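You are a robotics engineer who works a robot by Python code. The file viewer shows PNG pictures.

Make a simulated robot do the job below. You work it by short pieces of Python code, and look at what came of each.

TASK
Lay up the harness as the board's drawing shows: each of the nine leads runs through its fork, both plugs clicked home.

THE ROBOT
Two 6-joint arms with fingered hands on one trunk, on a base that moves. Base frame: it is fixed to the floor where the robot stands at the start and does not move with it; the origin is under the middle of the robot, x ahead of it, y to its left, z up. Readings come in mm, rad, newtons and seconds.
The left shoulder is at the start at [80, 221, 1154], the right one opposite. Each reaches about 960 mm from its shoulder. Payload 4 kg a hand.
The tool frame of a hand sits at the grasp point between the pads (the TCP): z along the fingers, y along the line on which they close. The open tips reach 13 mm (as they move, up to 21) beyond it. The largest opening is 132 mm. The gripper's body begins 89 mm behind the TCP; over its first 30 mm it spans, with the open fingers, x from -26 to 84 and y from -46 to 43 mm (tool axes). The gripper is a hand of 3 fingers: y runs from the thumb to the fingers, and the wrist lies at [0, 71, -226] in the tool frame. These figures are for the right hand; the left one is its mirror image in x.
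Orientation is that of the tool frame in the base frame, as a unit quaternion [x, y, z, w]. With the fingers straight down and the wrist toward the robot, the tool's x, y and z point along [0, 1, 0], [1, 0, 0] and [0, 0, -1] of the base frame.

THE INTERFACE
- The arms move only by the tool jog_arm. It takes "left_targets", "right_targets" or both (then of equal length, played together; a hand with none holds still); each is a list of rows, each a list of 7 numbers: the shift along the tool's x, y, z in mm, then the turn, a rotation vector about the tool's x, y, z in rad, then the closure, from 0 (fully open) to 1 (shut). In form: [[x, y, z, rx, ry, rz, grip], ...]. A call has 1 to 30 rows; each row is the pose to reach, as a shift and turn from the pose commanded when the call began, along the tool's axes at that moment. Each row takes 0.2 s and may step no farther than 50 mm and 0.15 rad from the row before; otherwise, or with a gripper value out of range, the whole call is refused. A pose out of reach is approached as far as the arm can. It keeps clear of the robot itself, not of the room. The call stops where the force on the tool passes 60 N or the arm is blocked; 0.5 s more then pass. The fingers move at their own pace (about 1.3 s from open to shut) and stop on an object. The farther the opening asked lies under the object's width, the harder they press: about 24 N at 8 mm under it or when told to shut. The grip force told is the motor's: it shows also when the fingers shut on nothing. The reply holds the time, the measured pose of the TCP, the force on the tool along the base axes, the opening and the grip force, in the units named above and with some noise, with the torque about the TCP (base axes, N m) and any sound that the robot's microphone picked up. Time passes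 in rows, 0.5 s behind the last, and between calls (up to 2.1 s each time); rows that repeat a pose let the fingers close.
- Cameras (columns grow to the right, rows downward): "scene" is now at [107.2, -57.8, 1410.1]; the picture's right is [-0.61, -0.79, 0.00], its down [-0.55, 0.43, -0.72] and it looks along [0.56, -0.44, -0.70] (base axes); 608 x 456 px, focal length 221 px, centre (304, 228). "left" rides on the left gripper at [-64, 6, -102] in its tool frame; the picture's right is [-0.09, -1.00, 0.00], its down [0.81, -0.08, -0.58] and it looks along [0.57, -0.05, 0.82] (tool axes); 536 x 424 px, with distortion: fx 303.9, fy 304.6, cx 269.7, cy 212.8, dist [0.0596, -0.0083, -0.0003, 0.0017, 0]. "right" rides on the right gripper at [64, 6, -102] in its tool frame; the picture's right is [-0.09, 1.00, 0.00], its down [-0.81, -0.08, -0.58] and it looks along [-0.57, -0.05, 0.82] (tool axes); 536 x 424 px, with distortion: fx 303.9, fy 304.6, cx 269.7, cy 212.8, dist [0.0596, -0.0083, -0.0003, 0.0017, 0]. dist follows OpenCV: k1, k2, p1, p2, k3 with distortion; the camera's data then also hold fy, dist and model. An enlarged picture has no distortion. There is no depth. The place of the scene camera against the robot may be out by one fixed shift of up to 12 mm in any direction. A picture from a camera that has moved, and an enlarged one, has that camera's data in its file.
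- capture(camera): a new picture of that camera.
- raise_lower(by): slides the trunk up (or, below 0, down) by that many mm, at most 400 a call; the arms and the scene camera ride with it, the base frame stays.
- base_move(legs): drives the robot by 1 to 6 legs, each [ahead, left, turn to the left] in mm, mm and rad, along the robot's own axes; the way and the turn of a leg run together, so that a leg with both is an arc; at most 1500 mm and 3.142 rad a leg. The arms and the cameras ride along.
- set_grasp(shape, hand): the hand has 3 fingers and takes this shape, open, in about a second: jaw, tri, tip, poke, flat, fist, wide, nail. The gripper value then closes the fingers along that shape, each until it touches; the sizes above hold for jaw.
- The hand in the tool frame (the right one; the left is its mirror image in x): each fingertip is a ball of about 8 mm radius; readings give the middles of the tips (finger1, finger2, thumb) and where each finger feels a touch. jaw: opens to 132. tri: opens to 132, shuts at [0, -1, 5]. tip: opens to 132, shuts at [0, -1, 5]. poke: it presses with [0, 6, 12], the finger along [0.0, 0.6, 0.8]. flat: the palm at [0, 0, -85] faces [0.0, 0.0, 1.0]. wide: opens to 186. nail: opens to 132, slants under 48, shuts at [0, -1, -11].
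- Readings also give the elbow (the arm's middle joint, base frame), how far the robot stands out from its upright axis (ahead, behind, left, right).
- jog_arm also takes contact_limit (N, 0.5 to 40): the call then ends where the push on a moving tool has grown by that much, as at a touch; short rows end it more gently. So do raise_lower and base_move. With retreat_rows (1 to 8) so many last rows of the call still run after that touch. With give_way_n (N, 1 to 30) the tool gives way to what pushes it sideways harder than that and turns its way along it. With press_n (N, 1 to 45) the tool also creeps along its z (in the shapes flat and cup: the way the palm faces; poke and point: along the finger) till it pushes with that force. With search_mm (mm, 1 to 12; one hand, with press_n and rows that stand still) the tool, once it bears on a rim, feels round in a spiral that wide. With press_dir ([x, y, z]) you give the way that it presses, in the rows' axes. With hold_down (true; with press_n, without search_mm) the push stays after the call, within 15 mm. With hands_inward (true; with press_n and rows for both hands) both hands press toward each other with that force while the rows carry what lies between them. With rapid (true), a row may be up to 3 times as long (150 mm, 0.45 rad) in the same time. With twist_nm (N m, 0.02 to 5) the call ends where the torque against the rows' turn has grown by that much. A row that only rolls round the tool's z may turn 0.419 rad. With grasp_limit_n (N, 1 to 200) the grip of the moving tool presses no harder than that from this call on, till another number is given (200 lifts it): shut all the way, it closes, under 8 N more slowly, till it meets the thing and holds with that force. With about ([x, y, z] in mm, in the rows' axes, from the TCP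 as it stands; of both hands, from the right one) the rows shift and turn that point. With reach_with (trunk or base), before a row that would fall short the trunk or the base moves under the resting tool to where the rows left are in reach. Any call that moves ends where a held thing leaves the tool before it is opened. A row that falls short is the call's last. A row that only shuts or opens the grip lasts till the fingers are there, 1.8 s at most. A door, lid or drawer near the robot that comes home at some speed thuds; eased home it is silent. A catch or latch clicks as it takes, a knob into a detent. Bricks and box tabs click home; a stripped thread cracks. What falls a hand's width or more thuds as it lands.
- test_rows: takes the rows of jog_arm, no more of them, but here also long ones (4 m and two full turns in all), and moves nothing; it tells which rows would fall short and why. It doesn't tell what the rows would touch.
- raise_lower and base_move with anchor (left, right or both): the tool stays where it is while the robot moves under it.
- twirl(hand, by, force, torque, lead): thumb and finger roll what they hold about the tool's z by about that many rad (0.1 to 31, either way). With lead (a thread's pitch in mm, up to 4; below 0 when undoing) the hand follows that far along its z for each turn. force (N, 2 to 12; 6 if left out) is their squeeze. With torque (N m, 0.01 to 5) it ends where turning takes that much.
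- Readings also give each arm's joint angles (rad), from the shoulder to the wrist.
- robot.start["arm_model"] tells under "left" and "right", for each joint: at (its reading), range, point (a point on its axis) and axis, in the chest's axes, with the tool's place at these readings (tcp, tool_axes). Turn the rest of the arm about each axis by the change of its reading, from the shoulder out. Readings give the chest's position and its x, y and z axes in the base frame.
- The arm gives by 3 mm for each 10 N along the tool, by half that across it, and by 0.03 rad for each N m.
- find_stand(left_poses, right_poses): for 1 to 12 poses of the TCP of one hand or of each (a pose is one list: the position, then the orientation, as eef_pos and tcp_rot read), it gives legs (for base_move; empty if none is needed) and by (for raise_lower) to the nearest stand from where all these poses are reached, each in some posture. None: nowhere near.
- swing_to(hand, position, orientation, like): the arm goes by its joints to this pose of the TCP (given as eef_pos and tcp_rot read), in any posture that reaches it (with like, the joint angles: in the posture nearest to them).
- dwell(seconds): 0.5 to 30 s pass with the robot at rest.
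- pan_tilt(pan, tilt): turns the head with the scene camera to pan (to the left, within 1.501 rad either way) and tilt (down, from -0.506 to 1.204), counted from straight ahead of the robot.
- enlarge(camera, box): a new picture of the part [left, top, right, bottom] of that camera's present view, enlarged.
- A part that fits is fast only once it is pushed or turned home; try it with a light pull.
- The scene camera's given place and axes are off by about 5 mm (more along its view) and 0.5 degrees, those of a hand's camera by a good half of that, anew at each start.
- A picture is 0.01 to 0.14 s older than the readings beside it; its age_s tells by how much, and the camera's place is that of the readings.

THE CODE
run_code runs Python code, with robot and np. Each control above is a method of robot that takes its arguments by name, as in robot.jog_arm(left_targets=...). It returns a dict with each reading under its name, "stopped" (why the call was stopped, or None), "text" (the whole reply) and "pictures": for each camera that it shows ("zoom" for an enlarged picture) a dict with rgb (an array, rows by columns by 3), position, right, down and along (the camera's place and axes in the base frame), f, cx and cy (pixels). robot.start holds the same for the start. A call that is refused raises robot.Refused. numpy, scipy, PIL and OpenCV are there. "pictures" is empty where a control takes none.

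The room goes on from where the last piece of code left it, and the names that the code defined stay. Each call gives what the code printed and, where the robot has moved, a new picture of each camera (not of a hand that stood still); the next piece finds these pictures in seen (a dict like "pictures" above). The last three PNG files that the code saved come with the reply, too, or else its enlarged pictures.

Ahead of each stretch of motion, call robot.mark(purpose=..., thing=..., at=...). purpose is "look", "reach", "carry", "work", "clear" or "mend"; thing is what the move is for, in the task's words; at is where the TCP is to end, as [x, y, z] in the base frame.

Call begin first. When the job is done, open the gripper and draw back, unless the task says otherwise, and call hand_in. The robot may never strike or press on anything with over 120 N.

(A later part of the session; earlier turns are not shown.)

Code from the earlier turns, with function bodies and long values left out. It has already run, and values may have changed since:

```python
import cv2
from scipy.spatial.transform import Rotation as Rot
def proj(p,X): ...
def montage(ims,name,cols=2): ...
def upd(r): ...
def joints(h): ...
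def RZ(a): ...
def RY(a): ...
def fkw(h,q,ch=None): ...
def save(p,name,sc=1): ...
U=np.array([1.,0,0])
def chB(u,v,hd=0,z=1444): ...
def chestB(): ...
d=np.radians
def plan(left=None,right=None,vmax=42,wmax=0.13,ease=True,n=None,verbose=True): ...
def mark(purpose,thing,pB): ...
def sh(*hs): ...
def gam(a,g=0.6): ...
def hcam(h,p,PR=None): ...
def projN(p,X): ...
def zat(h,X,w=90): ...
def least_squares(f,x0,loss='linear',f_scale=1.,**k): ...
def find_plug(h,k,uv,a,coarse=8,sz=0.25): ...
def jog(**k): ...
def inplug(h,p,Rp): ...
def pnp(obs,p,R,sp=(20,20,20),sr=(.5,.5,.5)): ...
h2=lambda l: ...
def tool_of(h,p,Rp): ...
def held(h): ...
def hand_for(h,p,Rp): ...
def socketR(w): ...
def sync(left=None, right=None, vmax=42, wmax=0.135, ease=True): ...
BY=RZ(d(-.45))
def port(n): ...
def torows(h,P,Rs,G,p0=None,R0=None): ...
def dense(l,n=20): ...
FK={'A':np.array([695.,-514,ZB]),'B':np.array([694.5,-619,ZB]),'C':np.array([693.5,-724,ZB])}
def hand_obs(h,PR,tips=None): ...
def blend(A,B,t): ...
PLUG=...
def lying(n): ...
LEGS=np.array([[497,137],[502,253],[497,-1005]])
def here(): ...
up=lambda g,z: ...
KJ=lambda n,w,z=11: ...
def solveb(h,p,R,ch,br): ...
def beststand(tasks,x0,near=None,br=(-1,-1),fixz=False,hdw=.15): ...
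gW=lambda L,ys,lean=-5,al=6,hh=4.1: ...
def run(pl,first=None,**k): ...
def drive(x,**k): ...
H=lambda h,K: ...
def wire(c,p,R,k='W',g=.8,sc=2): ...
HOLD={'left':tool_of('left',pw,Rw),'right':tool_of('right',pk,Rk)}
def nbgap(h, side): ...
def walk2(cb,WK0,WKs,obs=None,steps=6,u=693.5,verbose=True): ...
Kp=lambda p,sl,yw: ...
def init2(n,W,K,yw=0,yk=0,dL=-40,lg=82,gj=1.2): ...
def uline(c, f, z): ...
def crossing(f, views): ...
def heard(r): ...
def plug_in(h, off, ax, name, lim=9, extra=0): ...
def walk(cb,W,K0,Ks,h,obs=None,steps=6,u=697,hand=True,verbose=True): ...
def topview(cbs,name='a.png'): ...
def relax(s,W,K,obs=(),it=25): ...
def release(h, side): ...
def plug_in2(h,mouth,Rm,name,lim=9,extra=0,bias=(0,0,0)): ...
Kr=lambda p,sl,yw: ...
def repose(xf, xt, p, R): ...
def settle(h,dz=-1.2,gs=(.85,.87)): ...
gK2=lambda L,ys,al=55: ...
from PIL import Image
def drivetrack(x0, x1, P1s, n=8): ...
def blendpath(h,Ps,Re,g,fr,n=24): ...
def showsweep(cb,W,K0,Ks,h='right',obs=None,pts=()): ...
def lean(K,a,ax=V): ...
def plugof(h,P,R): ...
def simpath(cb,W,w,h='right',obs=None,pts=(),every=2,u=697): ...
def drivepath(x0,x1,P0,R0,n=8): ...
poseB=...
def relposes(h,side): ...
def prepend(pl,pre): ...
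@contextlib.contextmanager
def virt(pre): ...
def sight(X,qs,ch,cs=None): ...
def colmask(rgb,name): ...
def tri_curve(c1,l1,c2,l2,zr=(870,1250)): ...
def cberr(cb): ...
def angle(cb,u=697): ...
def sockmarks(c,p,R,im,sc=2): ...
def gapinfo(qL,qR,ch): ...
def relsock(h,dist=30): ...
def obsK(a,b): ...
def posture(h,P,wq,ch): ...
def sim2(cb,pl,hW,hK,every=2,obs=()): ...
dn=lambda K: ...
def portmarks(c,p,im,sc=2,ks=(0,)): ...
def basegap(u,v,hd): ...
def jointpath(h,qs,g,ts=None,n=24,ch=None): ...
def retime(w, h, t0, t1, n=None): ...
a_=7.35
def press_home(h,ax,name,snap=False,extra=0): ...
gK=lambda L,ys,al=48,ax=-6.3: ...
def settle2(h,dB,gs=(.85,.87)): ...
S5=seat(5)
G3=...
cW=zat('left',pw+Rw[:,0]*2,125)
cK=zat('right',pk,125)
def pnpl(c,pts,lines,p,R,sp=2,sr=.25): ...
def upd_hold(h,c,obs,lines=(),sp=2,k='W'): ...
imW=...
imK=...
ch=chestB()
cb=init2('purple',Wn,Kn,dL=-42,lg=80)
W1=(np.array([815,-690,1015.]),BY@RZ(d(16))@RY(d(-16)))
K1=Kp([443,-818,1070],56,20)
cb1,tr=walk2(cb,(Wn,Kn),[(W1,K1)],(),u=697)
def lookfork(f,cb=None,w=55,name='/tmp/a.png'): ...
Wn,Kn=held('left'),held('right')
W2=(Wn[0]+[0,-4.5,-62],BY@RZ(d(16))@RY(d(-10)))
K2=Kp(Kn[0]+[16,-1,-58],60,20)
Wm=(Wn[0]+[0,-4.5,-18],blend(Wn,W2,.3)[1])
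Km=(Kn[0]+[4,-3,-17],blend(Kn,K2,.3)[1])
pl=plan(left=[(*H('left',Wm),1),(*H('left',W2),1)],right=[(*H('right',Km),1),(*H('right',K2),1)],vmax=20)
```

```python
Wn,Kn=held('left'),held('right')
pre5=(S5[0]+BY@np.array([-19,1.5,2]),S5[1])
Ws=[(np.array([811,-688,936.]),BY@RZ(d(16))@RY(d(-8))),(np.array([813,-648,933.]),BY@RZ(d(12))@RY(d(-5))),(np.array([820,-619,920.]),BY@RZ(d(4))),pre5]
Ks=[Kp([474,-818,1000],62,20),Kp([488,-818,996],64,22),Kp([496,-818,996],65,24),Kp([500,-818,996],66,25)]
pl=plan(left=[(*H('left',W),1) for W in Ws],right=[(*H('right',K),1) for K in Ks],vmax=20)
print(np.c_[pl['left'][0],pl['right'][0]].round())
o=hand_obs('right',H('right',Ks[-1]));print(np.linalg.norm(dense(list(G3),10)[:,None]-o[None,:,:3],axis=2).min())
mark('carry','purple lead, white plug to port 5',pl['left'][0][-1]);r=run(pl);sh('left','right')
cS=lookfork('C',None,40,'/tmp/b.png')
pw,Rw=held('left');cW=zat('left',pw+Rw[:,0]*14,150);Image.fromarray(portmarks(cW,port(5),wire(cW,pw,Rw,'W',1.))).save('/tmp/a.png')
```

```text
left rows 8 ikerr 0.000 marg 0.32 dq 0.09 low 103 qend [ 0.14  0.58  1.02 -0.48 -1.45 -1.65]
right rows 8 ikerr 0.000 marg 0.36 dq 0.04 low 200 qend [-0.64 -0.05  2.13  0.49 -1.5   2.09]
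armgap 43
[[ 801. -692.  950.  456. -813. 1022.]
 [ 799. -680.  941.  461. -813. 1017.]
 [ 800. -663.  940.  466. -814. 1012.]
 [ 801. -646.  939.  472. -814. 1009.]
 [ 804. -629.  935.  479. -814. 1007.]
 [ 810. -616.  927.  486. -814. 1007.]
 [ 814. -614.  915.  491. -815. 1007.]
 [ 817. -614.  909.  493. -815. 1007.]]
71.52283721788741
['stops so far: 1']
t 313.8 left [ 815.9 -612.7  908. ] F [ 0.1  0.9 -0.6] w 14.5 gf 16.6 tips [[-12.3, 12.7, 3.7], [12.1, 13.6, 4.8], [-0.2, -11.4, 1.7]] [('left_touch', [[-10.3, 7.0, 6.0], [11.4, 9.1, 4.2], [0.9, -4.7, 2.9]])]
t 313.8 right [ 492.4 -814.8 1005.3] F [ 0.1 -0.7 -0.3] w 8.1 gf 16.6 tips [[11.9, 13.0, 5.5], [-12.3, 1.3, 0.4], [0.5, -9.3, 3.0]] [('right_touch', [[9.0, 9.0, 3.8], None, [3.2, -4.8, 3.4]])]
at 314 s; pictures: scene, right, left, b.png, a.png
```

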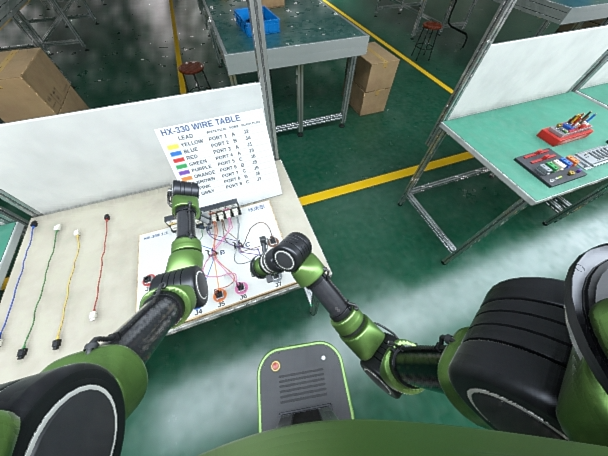

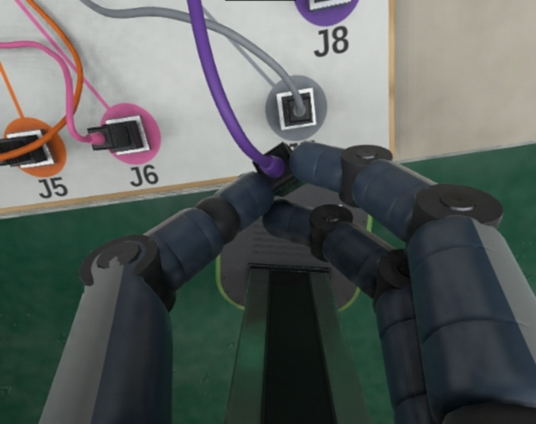

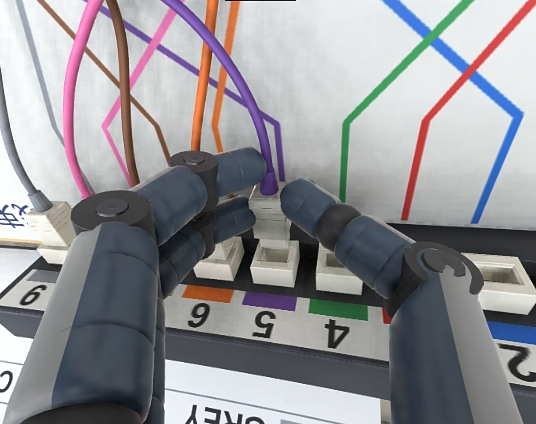

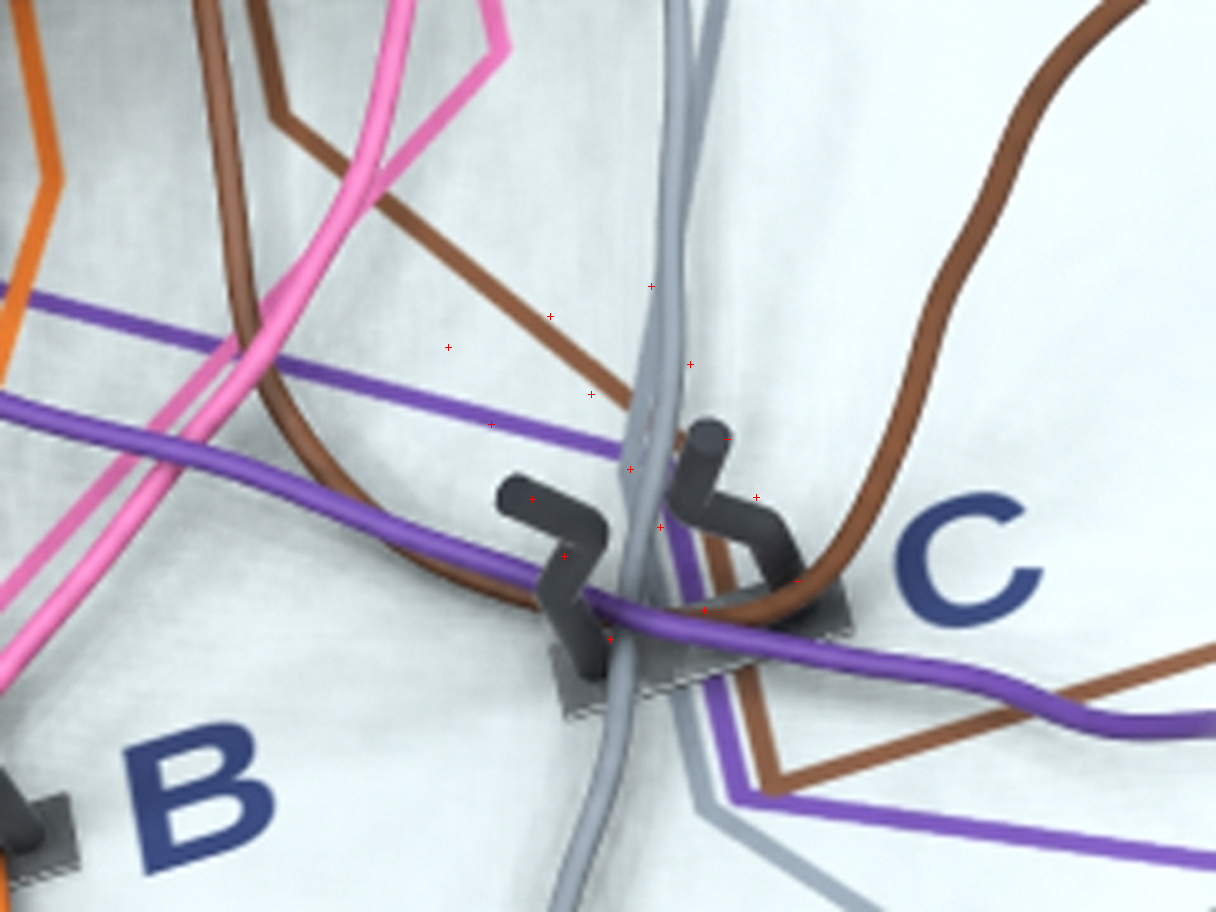

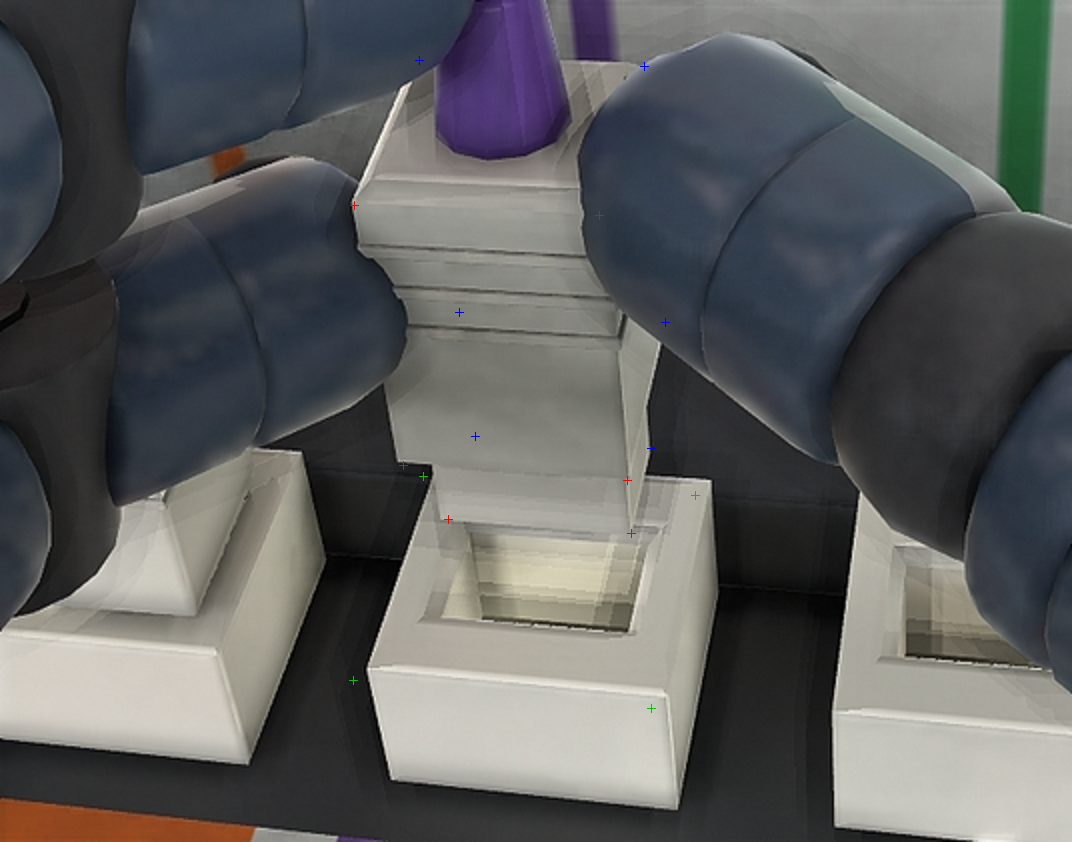

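```python
pp,Rp=pnp([(cW,h2([((0,-10.5,10.3),(367,669)),((0,10.5,10.3),(667,694)),((0,10.5,-10.3),(711,480)),((12.2,-10.5,10.3),(391,778)),((12.2,10.5,10.3),(678,809))]))],port(5),BY,sp=(4,4,.7),sr=(.005,.005,.01))
print((pp-port(5)).round(1));pw,Rw=held('left');print((pw+20.1*Rw[:,0]-pp).round(1),np.degrees(Rot.from_matrix(BY.T@Rw).as_rotvec()).round(1))
ok=plug_in2('left',pp,BY,'purple lead, white plug into port 5');print(ok)
```

```text
pnp rms mm 0.08
[-1.6  1.2 -0. ]
[-9.1  1.7  1.2] [ 0.2 -0.1  0.2]
gap 9.1 side [0.  1.7 1.2]
['stops so far: 1', "stopped in row 7 (left hand): the force on the tool changed by as much as was asked; the commanded pose now lies on the row's line, as far along as the tool got"]
t 315.9 left [ 831.4 -614.5  905.5] F [-3.8  0.7  0.4] w 13.4 gf 23.7 tips [[-11.6, 13.3, 5.0], [12.0, 14.8, 4.4], [-0.4, -10.5, 0.8]] [('left_touch', [[-10.2, 7.7, 6.4], [11.3, 9.7, 4.0], [1.6, -4.3, 3.3]])]
depth 6.4 side [-0.  -0.5 -1.4]
['heard: snap', 'stops so far: 1']
t 317.4 left [ 836.4 -615.3  906.2] F [-14.1   2.    2.8] w 12.8 gf 23.7 tips [[-11.6, 13.3, 5.0], [11.5, 13.2, 4.6], [-0.4, -10.5, 0.8]] [('left_touch', [[-11.0, 8.2, 5.7], [10.7, 9.7, 3.5], [1.3, -3.6, 2.6]])]
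went 5.0
['stops so far: 1']
t 318.3 left [ 833.7 -615.2  907. ] F [ 5.8  2.2 -2. ] w 12.2 gf 24.3 tips [[-11.8, 12.0, 5.5], [11.5, 13.2, 4.6], [0.2, -9.8, 1.4]] [('left_touch', [[-10.3, 7.6, 5.6], [11.1, 8.9, 4.3], [2.0, -5.2, 2.6]])]
pull 5.8 N, moved -2.7
True
at 318 s; pictures: scene, left
```

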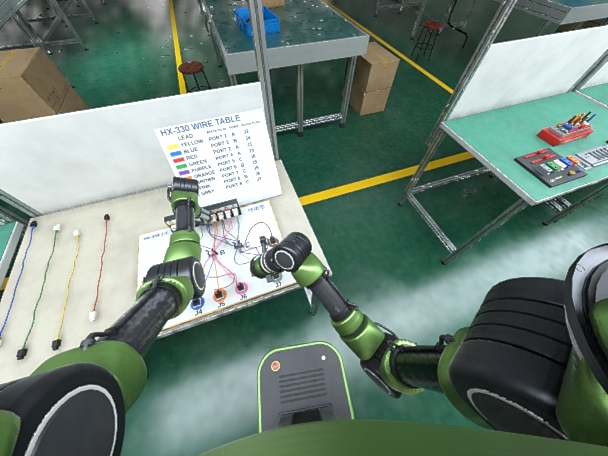

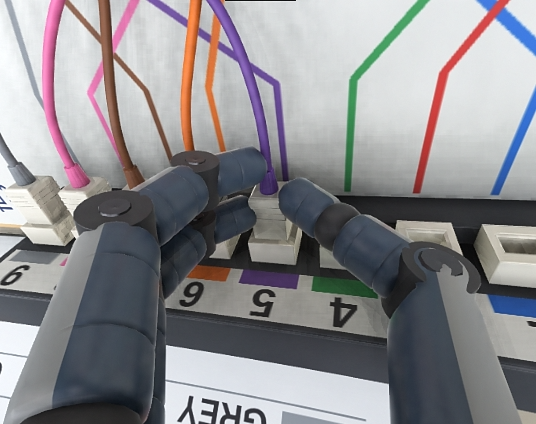

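```python
pk,Rk=held('right');cK=zat('right',pk,125);Image.fromarray(wire(cK,pk,Rk,'K',.5)).save('/tmp/b.png')
x0=here();LWg,LKg=lying('greenW'),lying('greenK');print(PLUG['greenW'],PLUG['greenK'],LEGS)
glg=gW(LWg,-1);grg=gK(LKg,1,46)
for br in ((-1,-1),(-1,1)):
    xq=beststand([dict(left=glg,right=grg),dict(left=up(glg,30),right=up(grg,30))],(410,-200,0.1,1500),near=(400,-230,0,x0[3]),br=br)
```

```text
(1070, 11, 0) (561, 18, 3.141592653589793) [[  497   137]
 [  502   253]
 [  497 -1005]]
stand [ 414.54 -228.91    0.16 1559.29] marg -0.02 gap 58 basegap 50
    {'left': [-0.23, 0.61, 0.57, -0.69, -1.06, -1.37], 'right': [-0.97, 0.24, 0.96, 0.86, -0.92, 2.91]}
    {'left': [-0.23, 0.7, 0.46, -0.72, -1.06, -1.35], 'right': [-0.97, 0.19, 1.11, 0.8, -0.99, 3.0]}
stand [ 419.47 -194.86   -0.1  1569.44] marg 0.30 gap 24 basegap 41
    {'left': [-0.01, 0.46, 0.75, -0.7, -1.12, -1.36], 'right': [-1.11, 0.31, 0.82, -2.24, 0.96, -0.38]}
    {'left': [-0.01, 0.4, 0.93, -0.67, -1.22, -1.44], 'right': [-1.11, 0.25, 1.0, -2.3, 1.04, -0.27]}
at 318 s; pictures: b.png
```

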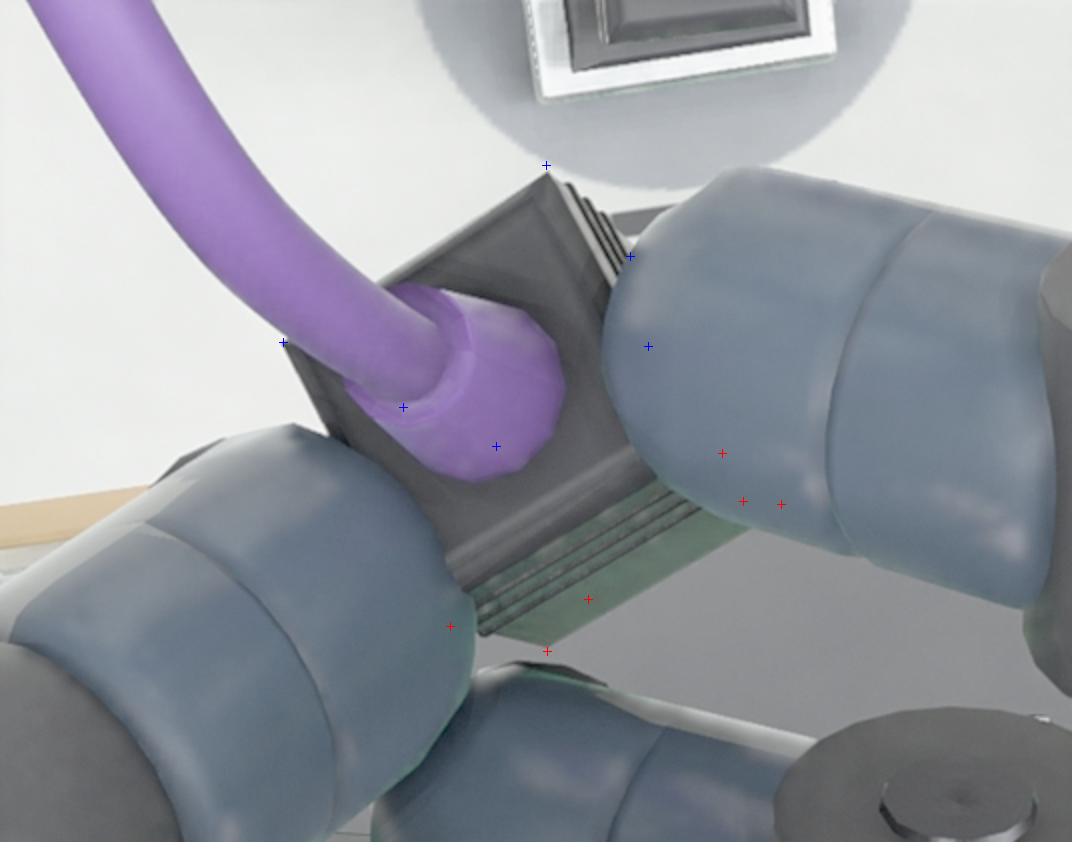

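```python
imK=upd_hold('right',cK,[((-9.6,a_,-a_),(548,172)),((-9.6,-a_,-a_),(283,341)),((11,-a_,a_),(548,647)),((-21.1,0,0),(407,355)),((-11,0,0),(477,397))],[((11,-a_,a_),(11,a_,a_),[(745,532)]),((-9.6,-a_,a_),(-9.6,a_,a_),[(655,483),(467,594)]),((-9.6,-a_,-a_),(-9.6,-a_,a_),[(328,430)])],k='K',sp=1)
ch=chestB();x1=np.array([418,-197,-.1,1569.]);c1=chB(*x1)
print(basegap(*x1[:3]),solveb('left',*glg,c1,-1),solveb('right',*grg,c1,-1))
qL1=solveb('left',up(glg,215)[0]+[-30,0,0],RY(d(-8))@glg[1],c1,-1)[0];PL,RL=fkw('left',qL1,ch)[:2];print(qL1,PL)
pre={'left':relposes('left',-1)};RJ=BY@socketR(-U);J8=np.array([596,-864.5,884.5])
with virt(pre):
    l0=poseB('left')[0]
    wl=blendpath('left',[l0+[-15,10,45],PL],RL,.82,fr=[.4,1],n=20)
    Ks=[Kp([545,-870,1000],78,15),(J8+[0,-12,72],RJ)]
    wr=blendpath('right',[H('right',K)[0] for K in Ks],H('right',Ks[-1])[1],1,fr=[.55,1],n=20)
    pl=sync(wl,wr,vmax=30)
pl=prepend(pl,pre);print(np.c_[pl['left'][0],pl['right'][0]].round(0))
cam=hcam('right',dict(seen['right']),H('right',Ks[-1]));cam['dist']=None;print(proj(cam,J8),proj(cam,Ks[-1][0]))
```

```text
rms 0.09
right [-0.2  0.   0.2] [ 2.6 -1.9  2.7]
right tips [[-7.0, 12.2, 2.7], [0.1, -9.7, 17.5], [-8.0, -12.9, 3.2]] touch [[-7.2, 7.1, 4.1], None, [-7.8, -7.9, 3.2]]
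43.218231117960045 (array([-0.003,  0.459,  0.747, -0.7  , -1.118, -1.359]), np.float64(7.30045002866521e-05)) (array([-1.113,  0.322,  0.801,  0.906, -0.956,  2.752]), np.float64(4.719178504172975e-06))
[-0.017  0.205  1.74  -0.637 -1.605 -1.725] [ 724.857 -648.392  976.095]
left rows 8 ikerr 0.000 marg 0.40 dq 0.15 low 148 qend [-0.02  0.21  1.74 -0.64 -1.6  -1.72]
right rows 8 ikerr 0.000 marg 0.39 dq 0.17 low 145 qend [-0.55 -0.19  1.96  0.38 -0.68  2.03]
armgap 116 at 0
dist [401. 390. 328. 273.]
[[ 835. -614.  907.  494. -814. 1005.]
 [ 835. -613.  910.  494. -814. 1005.]
 [ 834. -613.  918.  494. -814. 1005.]
 [ 832. -614.  933.  494. -814. 1005.]
 [ 831. -610.  944.  501. -827. 1007.]
 [ 827. -605.  965.  515. -850. 1009.]
 [ 820. -604.  977.  532. -865. 1009.]
 [ 801. -609.  978.  551. -869. 1004.]
 [ 776. -621.  978.  565. -870.  992.]
 [ 752. -634.  977.  576. -871.  979.]
 [ 733. -644.  976.  583. -871.  969.]
 [ 725. -648.  976.  587. -871.  964.]]
[296.82  196.638] [282.405 171.53 ]
at 318 s; pictures: none, as the robot has not moved
```

```python
with virt(pre):
    wl=blendpath('left',[l0+[-15,10,50],PL+[10,30,30]],RL,.82,fr=[.4,1],n=20)
    Ks=[Kp([530,-858,998],78,15),(J8+[-38,-2,78],RJ)]
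    wr=blendpath('right',[H('right',K)[0] for K in Ks],H('right',Ks[-1])[1],1,fr=[.55,1],n=20)
    pl=sync(wl,wr,vmax=30)
pl=prepend(pl,pre)
mark('carry','purple lead, black plug to J8',pl['right'][0][-1]);r=run(pl);sh('left','right')
cJ=zat('right',J8*.6+held('right')[0]*.4,150);Image.fromarray(sockmarks(cJ,J8,RJ,wire(cJ,*held('right'),'K',.6))).save('/tmp/a.png')
```

```text
left rows 7 ikerr 0.000 marg 0.38 dq 0.17 low 149 qend [ 0.05  0.24  1.78 -0.61 -1.63 -1.82]
right rows 7 ikerr 0.000 marg 0.37 dq 0.18 low 151 qend [-0.63 -0.28  2.05  0.27 -0.66  2.15]
armgap 115 at 0
dist [400. 389. 336. 308.]
['stops so far: 1']
t 321.0 left [ 730.4 -617.3 1006.4] F [-0.4 -0.2  0.1] w 24.7 gf 0.0 tips [[-11.1, 20.2, 4.9], [12.1, 20.6, 5.7], [0.5, -21.3, 4.1]] []
t 321.0 right [ 547.9 -861.5  971.2] F [ 0.5 -0.3  0.1] w 8.1 gf 23.6 tips [[11.2, 14.0, 4.5], [-12.3, -1.3, -0.7], [-0.4, -8.6, 2.5]] [('right_touch', [[8.6, 9.9, 3.5], None, [1.6, -4.0, 3.1]])]
at 321 s; pictures: scene, right, left, a.png
```

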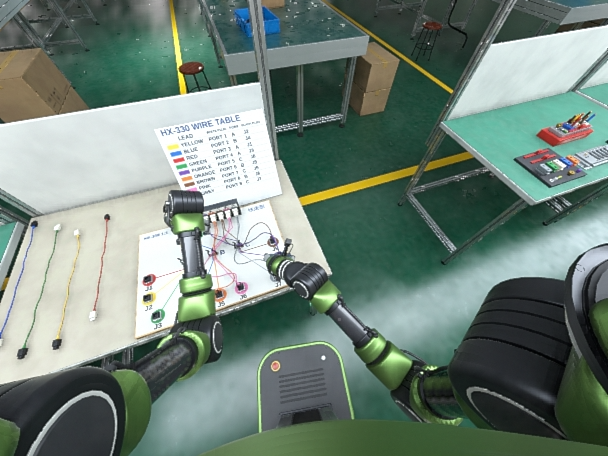

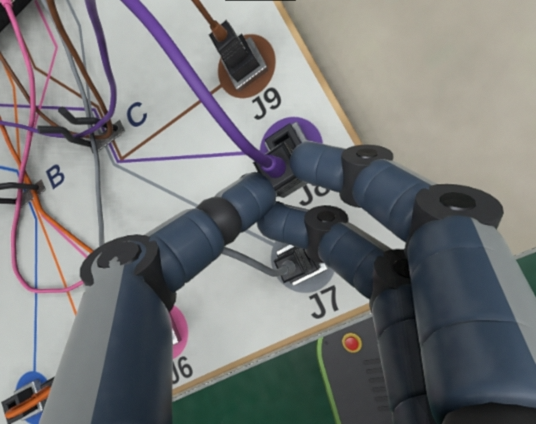

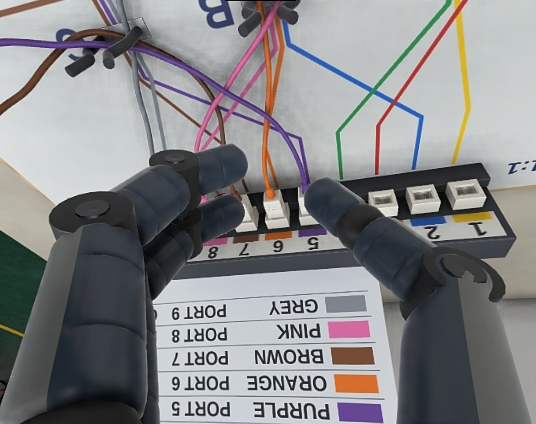

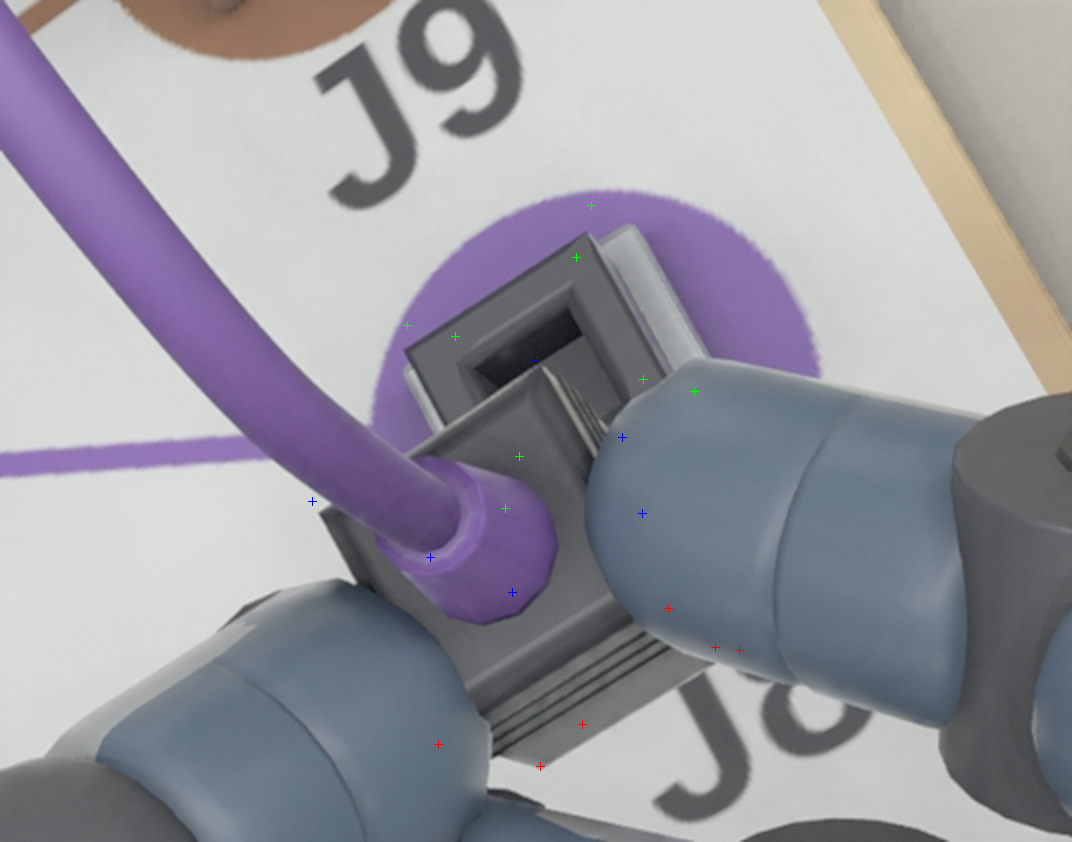

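```python
imK=upd_hold('right',cJ,[((-9.6,a_,-a_),(542,366)),((-9.6,-a_,-a_),(319,513)),((11,-a_,a_),(541,766)),((-21.1,0,0),(432,520)),((-11,0,0),(483,552))],[((11,-a_,a_),(11,a_,a_),[(712,664)]),((-9.6,-a_,a_),(-9.6,a_,a_),[(632,624),(487,714)])],k='K',sp=.7)
pj,Rj=pnp([(cJ,h2([((0,10.5,-10.5),(587,232)),((0,-10.5,-10.5),(403,351)),((0,6.9,-6.9),(573,281)),((0,-6.9,-6.9),(456,360))]))],J8,RJ,sp=(5,5,.3),sr=(.004,.002,.002));print(pj.round(1))
def plug_in2(h,mouth,Rm,name,lim=9,extra=0,bias=(0,0,0),mind=3):
    ax=Rm[:,0];p,R=held(h);tip=p+20.1*R[:,0];gap=(mouth-tip)@ax;P0,R0=poseB(h);print('gap %.1f'%gap,'side',(tip-mouth+gap*ax).round(1))
    xs=list(np.linspace(-gap,-2.5,int(np.ceil(max(gap-2.5,.1)/5))+1)[1:])+[.5,3.1,5.7,8.3,10.9]
    T_=[hand_for(h,mouth+bias+ax*(x-20.1),Rm) for x in xs];mark('work',name,T_[-1][0])
    r=jog(**{h+'_targets':torows(h,[t[0] for t in T_],[t[1] for t in T_],[1]*len(T_),P0,R0)},contact_limit=lim);sh(h)
    p,R=held(h);e=p+20.1*R[:,0]-mouth;depth=e@ax;print('depth %.1f'%depth,'side',(e-depth*ax).round(1))
    if depth<mind: print('NOT IN');return False
    return press_home(h,ax,name,bool(heard(r)),extra)
pl=plan(right=[(*H('right',(pj+[-9,-3,56],RJ)),1),(*H('right',(pj+[0,0,30],RJ)),1)],vmax=18)
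mark('carry','purple lead, black plug to J8',pl['right'][0][-1]);r=run(pl);sh('right')
cJ2=zat('right',pj+[0,0,15],130);Image.fromarray(sockmarks(cJ2,pj,RJ,wire(cJ2,*held('right'),'K',.55))).save('/tmp/a.png')
```

```text
rms 0.09
right [0.1 0.1 0.3] [-1.3  0.2 -1. ]
right tips [[-7.4, 12.3, 4.2], [-1.3, -12.6, 16.6], [-7.6, -13.1, 3.8]] touch [[-7.6, 7.4, 4.9], None, [-7.2, -8.1, 4.0]]
pnp rms mm 0.18
[ 594.  -863.1  884.5]
right rows 6 ikerr 0.000 marg 0.54 dq 0.05 low 93 qend [-0.61 -0.17  1.82  0.3  -0.56  2.09]
armgap 130
['stops so far: 1']
t 323.4 right [ 585.9 -856.4  921.4] F [ 0.3  0.1 -0.2] w 8.1 gf 24.1 tips [[11.2, 14.0, 4.5], [-12.3, -1.3, -0.7], [-0.4, -8.6, 2.5]] [('right_touch', [[8.7, 8.5, 3.5], None, [2.8, -4.4, 3.0]])]
at 323 s; pictures: scene, right, a.png
```

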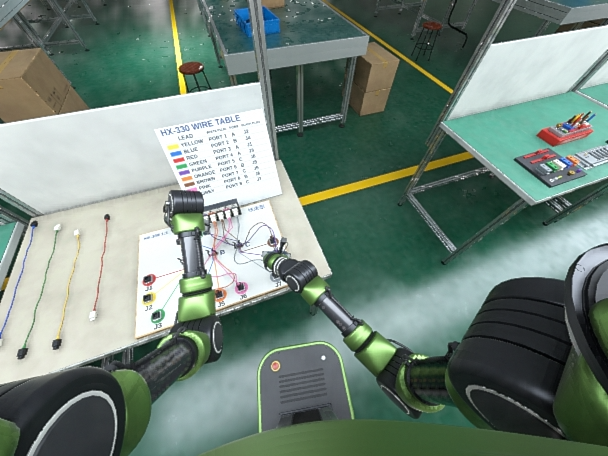

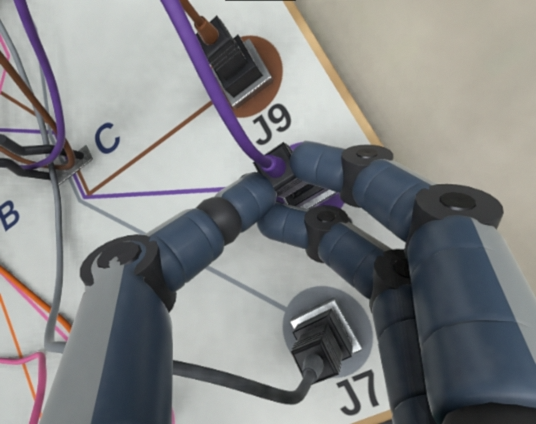

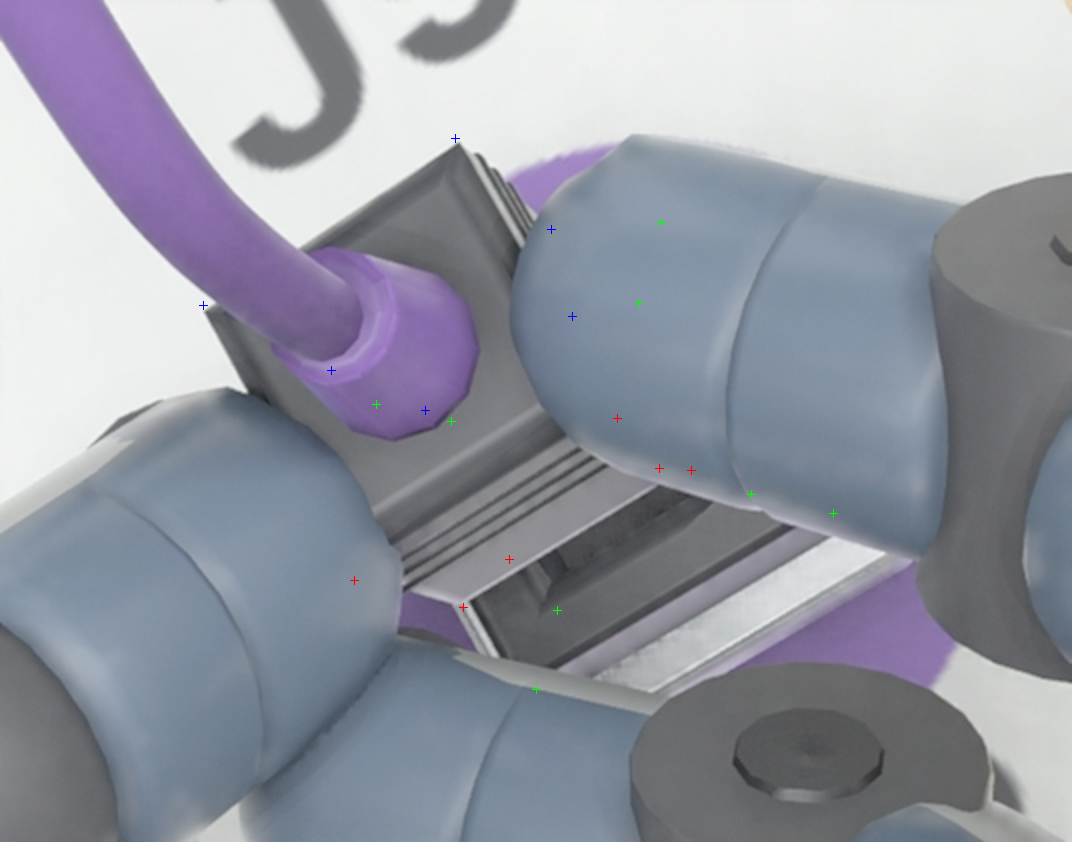

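```python
pj2,_=pnpl(cJ2,[((0,-6.9,6.9),(542,614))],[((0,-10.5,10.5),(0,10.5,10.5),[(560,668),(790,527)]),((0,-10.5,-10.5),(0,-10.5,10.5),[(472,603),(497,655)])],pj,RJ,sp=(3,3,.2),sr=.002);print((pj2-pj).round(1))
ok=plug_in2('right',pj2,RJ,'purple lead, black plug into J8',extra=1,mind=1.8);print(ok)
```

```text
rms 0.12
[ 0.4  1.  -0. ]
gap 9.2 side [0.2 0.2 0. ]
['stops so far: 1', "stopped in row 7 (right hand): the force on the tool changed by as much as was asked; the commanded pose now lies on the row's line, as far along as the tool got"]
t 325.5 right [ 587.3 -857.2  909.5] F [-0.2 -1.7  1. ] w 8.2 gf 24.2 tips [[11.2, 14.0, 4.5], [-12.3, -1.3, -0.7], [-0.4, -8.6, 2.5]] [('right_touch', [[8.5, 9.4, 4.0], None, [2.4, -4.1, 2.1]])]
depth 2.7 side [ 1.6 -0.9  0. ]
['heard: snap', 'stops so far: 1']
t 326.8 right [ 586.2 -856.5  904. ] F [-3.  -2.7 13.3] w 8.5 gf 24.2 tips [[11.2, 14.0, 4.5], [-12.3, -1.3, -0.7], [-0.5, -8.3, 1.5]] [('right_touch', [[9.3, 9.8, 4.5], None, [0.7, -3.4, 2.4]])]
went 5.5
['stops so far: 1']
t 327.7 right [ 586.7 -857.1  907.3] F [ 0.1 -1.1 -5.2] w 7.8 gf 23.7 tips [[12.5, 15.7, 6.0], [-11.7, -0.8, -0.2], [-0.1, -8.5, 0.2]] [('right_touch', [[9.2, 11.4, 4.7], None, [1.4, -3.4, 1.8]])]
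pull 5.2 N, moved -3.3
True
at 328 s; pictures: scene, right
```

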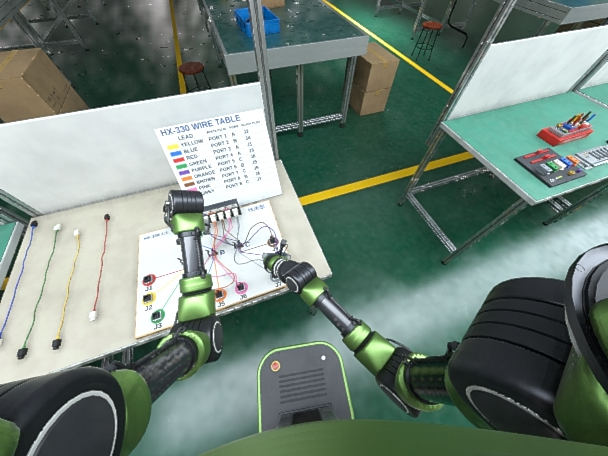

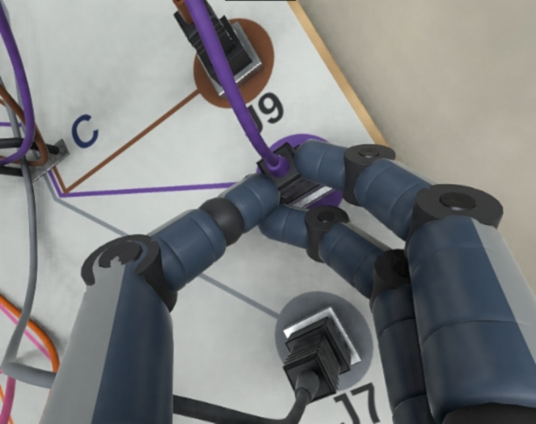

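```python
P,R=poseB('right');w=[(P-[0,0,1.5],R,.86),(P-[0,0,1.5],R,.82),(P+[-4,0,7],R,.82),(P+[-14,-2,26],R,.82)]
pl={'right':tuple(np.array([x[i] for x in w]) for i in range(3))}
mark('clear','purple lead, black plug',w[-1][0]+[0,0,104]);r=run(pl);upd(robot.raise_lower(by=float(1569-here()[3])));sh('left','right');ch=chestB();x0=here()
qL1=joints('left')
for q in ([-.8,-.05,1.85,.7,-1.55,2.5],[-.85,.05,1.75,.8,-1.5,2.55],[-.7,-.1,1.95,.7,-1.5,2.5]):
    q=np.array(q);print(fkw('right',q,ch)[0].round(),fkw('right',q,c1)[0].round(),gapinfo(qL1,q,c1))
print(fkw('left',qL1,c1)[0],drivetrack(x0,x1,[fkw('left',qL1,c1)[0],fkw('right',q,c1)[0]]))
cS=zat('scene',np.array([680,-780,920.]),100);save(cS,'/tmp/a.png',1.5)
```

```text
['stops so far: 1']
t 331.4 left [ 730.6 -619.1 1108.2] F [ 0.  -0.4 -1.1] w 24.7 gf 0.2 tips [[-11.1, 20.2, 4.9], [12.1, 20.6, 5.7], [0.5, -21.3, 4.1]] []
t 331.4 right [ 571.3 -858.5 1037.7] F [ 0.4 -0.4 -0.4] w 23.8 gf 0.0 tips [[11.7, 20.3, 5.3], [-11.8, 20.4, 5.1], [0.2, -19.9, 4.6]] []
[ 348. -751. 1020.] [ 670. -129. 1021.] (45, 1, 3)
[ 354. -694. 1037.] [ 670.  -72. 1038.] (1, 1, 3)
[ 374. -773. 1037.] [ 698. -148. 1037.] (70, 1, 4)
[1033.902   42.325 1110.753] [[ 729. -618.  375. -773.  163.]
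 [ 771. -538.  419. -697.  136.]
 [ 812. -457.  463. -620.  135.]
 [ 853. -375.  505. -543.  162.]
 [ 892. -293.  546. -465.  202.]
 [ 930. -211.  587. -387.  162.]
 [ 967. -128.  626. -308.  124.]
 [1004.  -44.  665. -229.   87.]
 [1039.   40.  702. -149.   43.]]
at 331 s; pictures: scene, right, left, a.png
```

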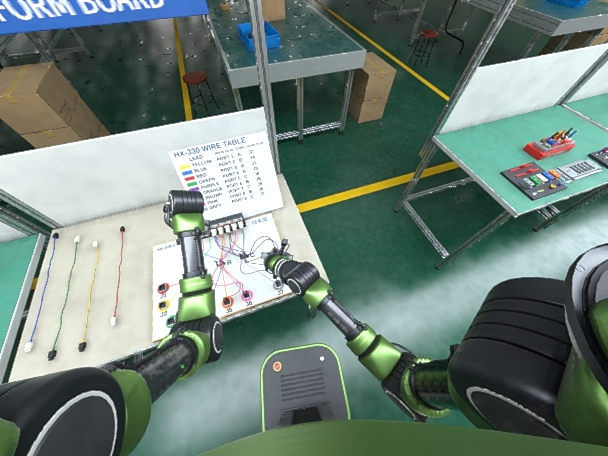

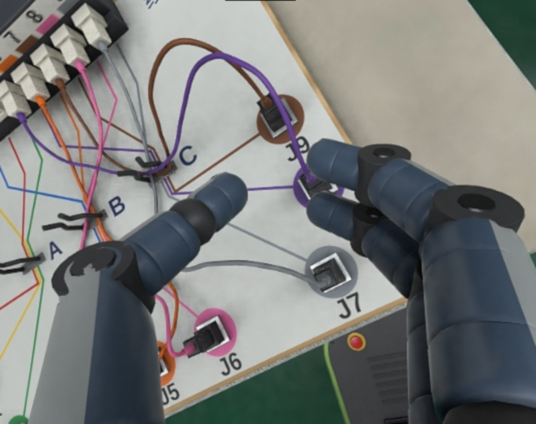

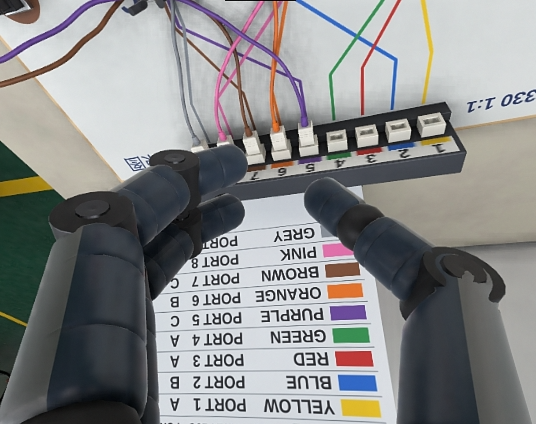

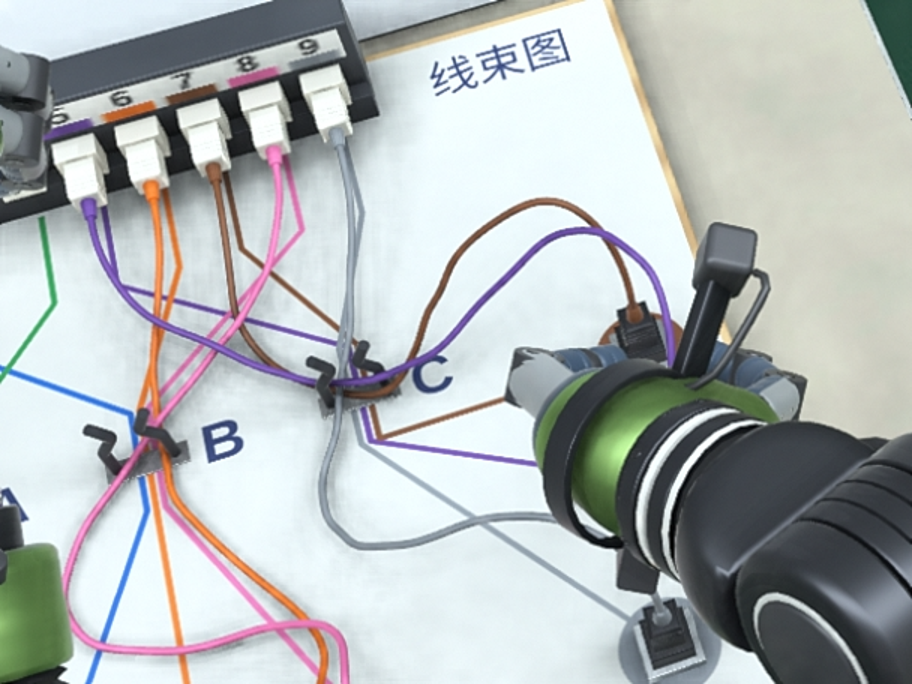

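```python
c1_=zat('right',FK['C']+[0,0,22],75);c2_=zat('scene',FK['C']+[0,0,25],22);c3_=zat('right',FK['B']+[0,0,22],75);c4_=zat('scene',FK['B']+[0,0,25],22)
montage([gam(x['rgb'],.75) for x in(c1_,c2_,c3_,c4_)],'/tmp/a.png')
```

```text
at 331 s; pictures: a.png
```

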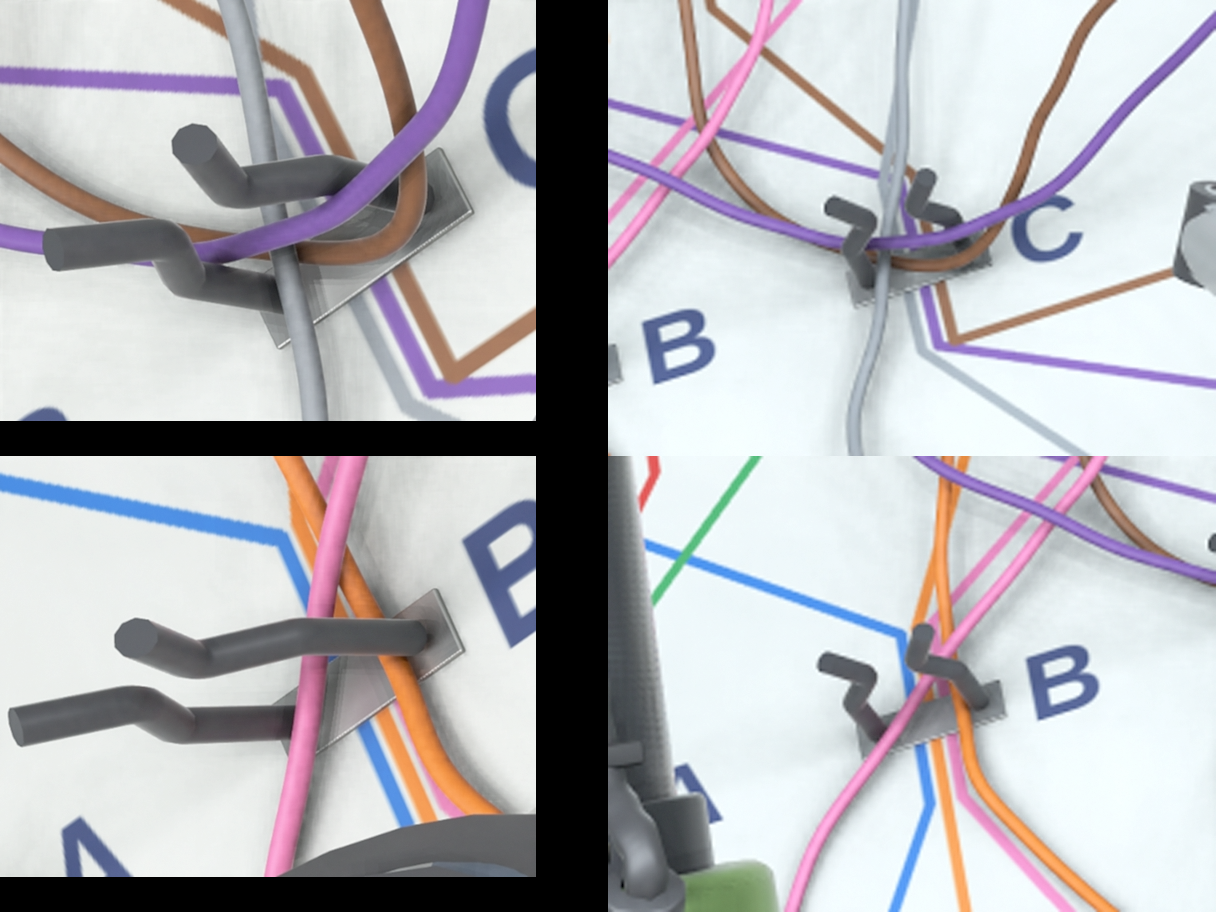

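```python
print(drivetrack(x0,x1,[repose(x0,x1,*poseB('left'))[0],repose(x0,x1,*poseB('right'))[0]]))
mark('reach','green lead',glg[0]);drive(x1);sh('left','right');ch=chestB()
print(solveb('left',*glg,ch,-1),solveb('right',*grg,ch,-1))
pW,RW,imW=find_plug('left','W',PLUG['greenW'][:2],0)
cS=zat('scene',lying('greenK')[0],30);montage([imW,wire(cS,*lying('greenK'),'K',.8,1)],'/tmp/a.png')
```

```text
[[ 731. -619.  571. -859.  163.]
 [ 773. -539.  617. -780.  136.]
 [ 814. -458.  661. -701.  135.]
 [ 855. -376.  704. -621.  162.]
 [ 894. -294.  747. -541.  202.]
 [ 932. -211.  788. -460.  162.]
 [ 969. -128.  828. -379.  124.]
 [1006.  -45.  868. -297.   87.]
 [1041.   39.  906. -215.   43.]]
drive None [ 420.41 -197.38   -0.11 1569.3 ]
t 335.4 left [1041.1   35.8 1109.3] F [ 0.7 -0.4  0.8] w 24.7 gf 0.1 tips [[-11.1, 20.2, 4.9], [12.1, 20.6, 5.7], [0.5, -21.3, 4.1]] []
t 335.4 right [ 905.1 -218.1 1038.7] F [0.2 0.5 0.1] w 23.8 gf 0.0 tips [[11.7, 20.3, 5.3], [-11.8, 20.4, 5.1], [0.2, -19.9, 4.6]] []
(array([ 0.008,  0.441,  0.778, -0.695, -1.126, -1.368]), np.float64(5.340422726457728e-05)) (array([-1.122,  0.324,  0.797,  0.905, -0.955,  2.751]), np.float64(5.3679800227721695e-06))
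left W [1066.5   13.4  858. ] yaw -0.5 res 0.00
at 335 s; pictures: scene, right, left, a.png
```

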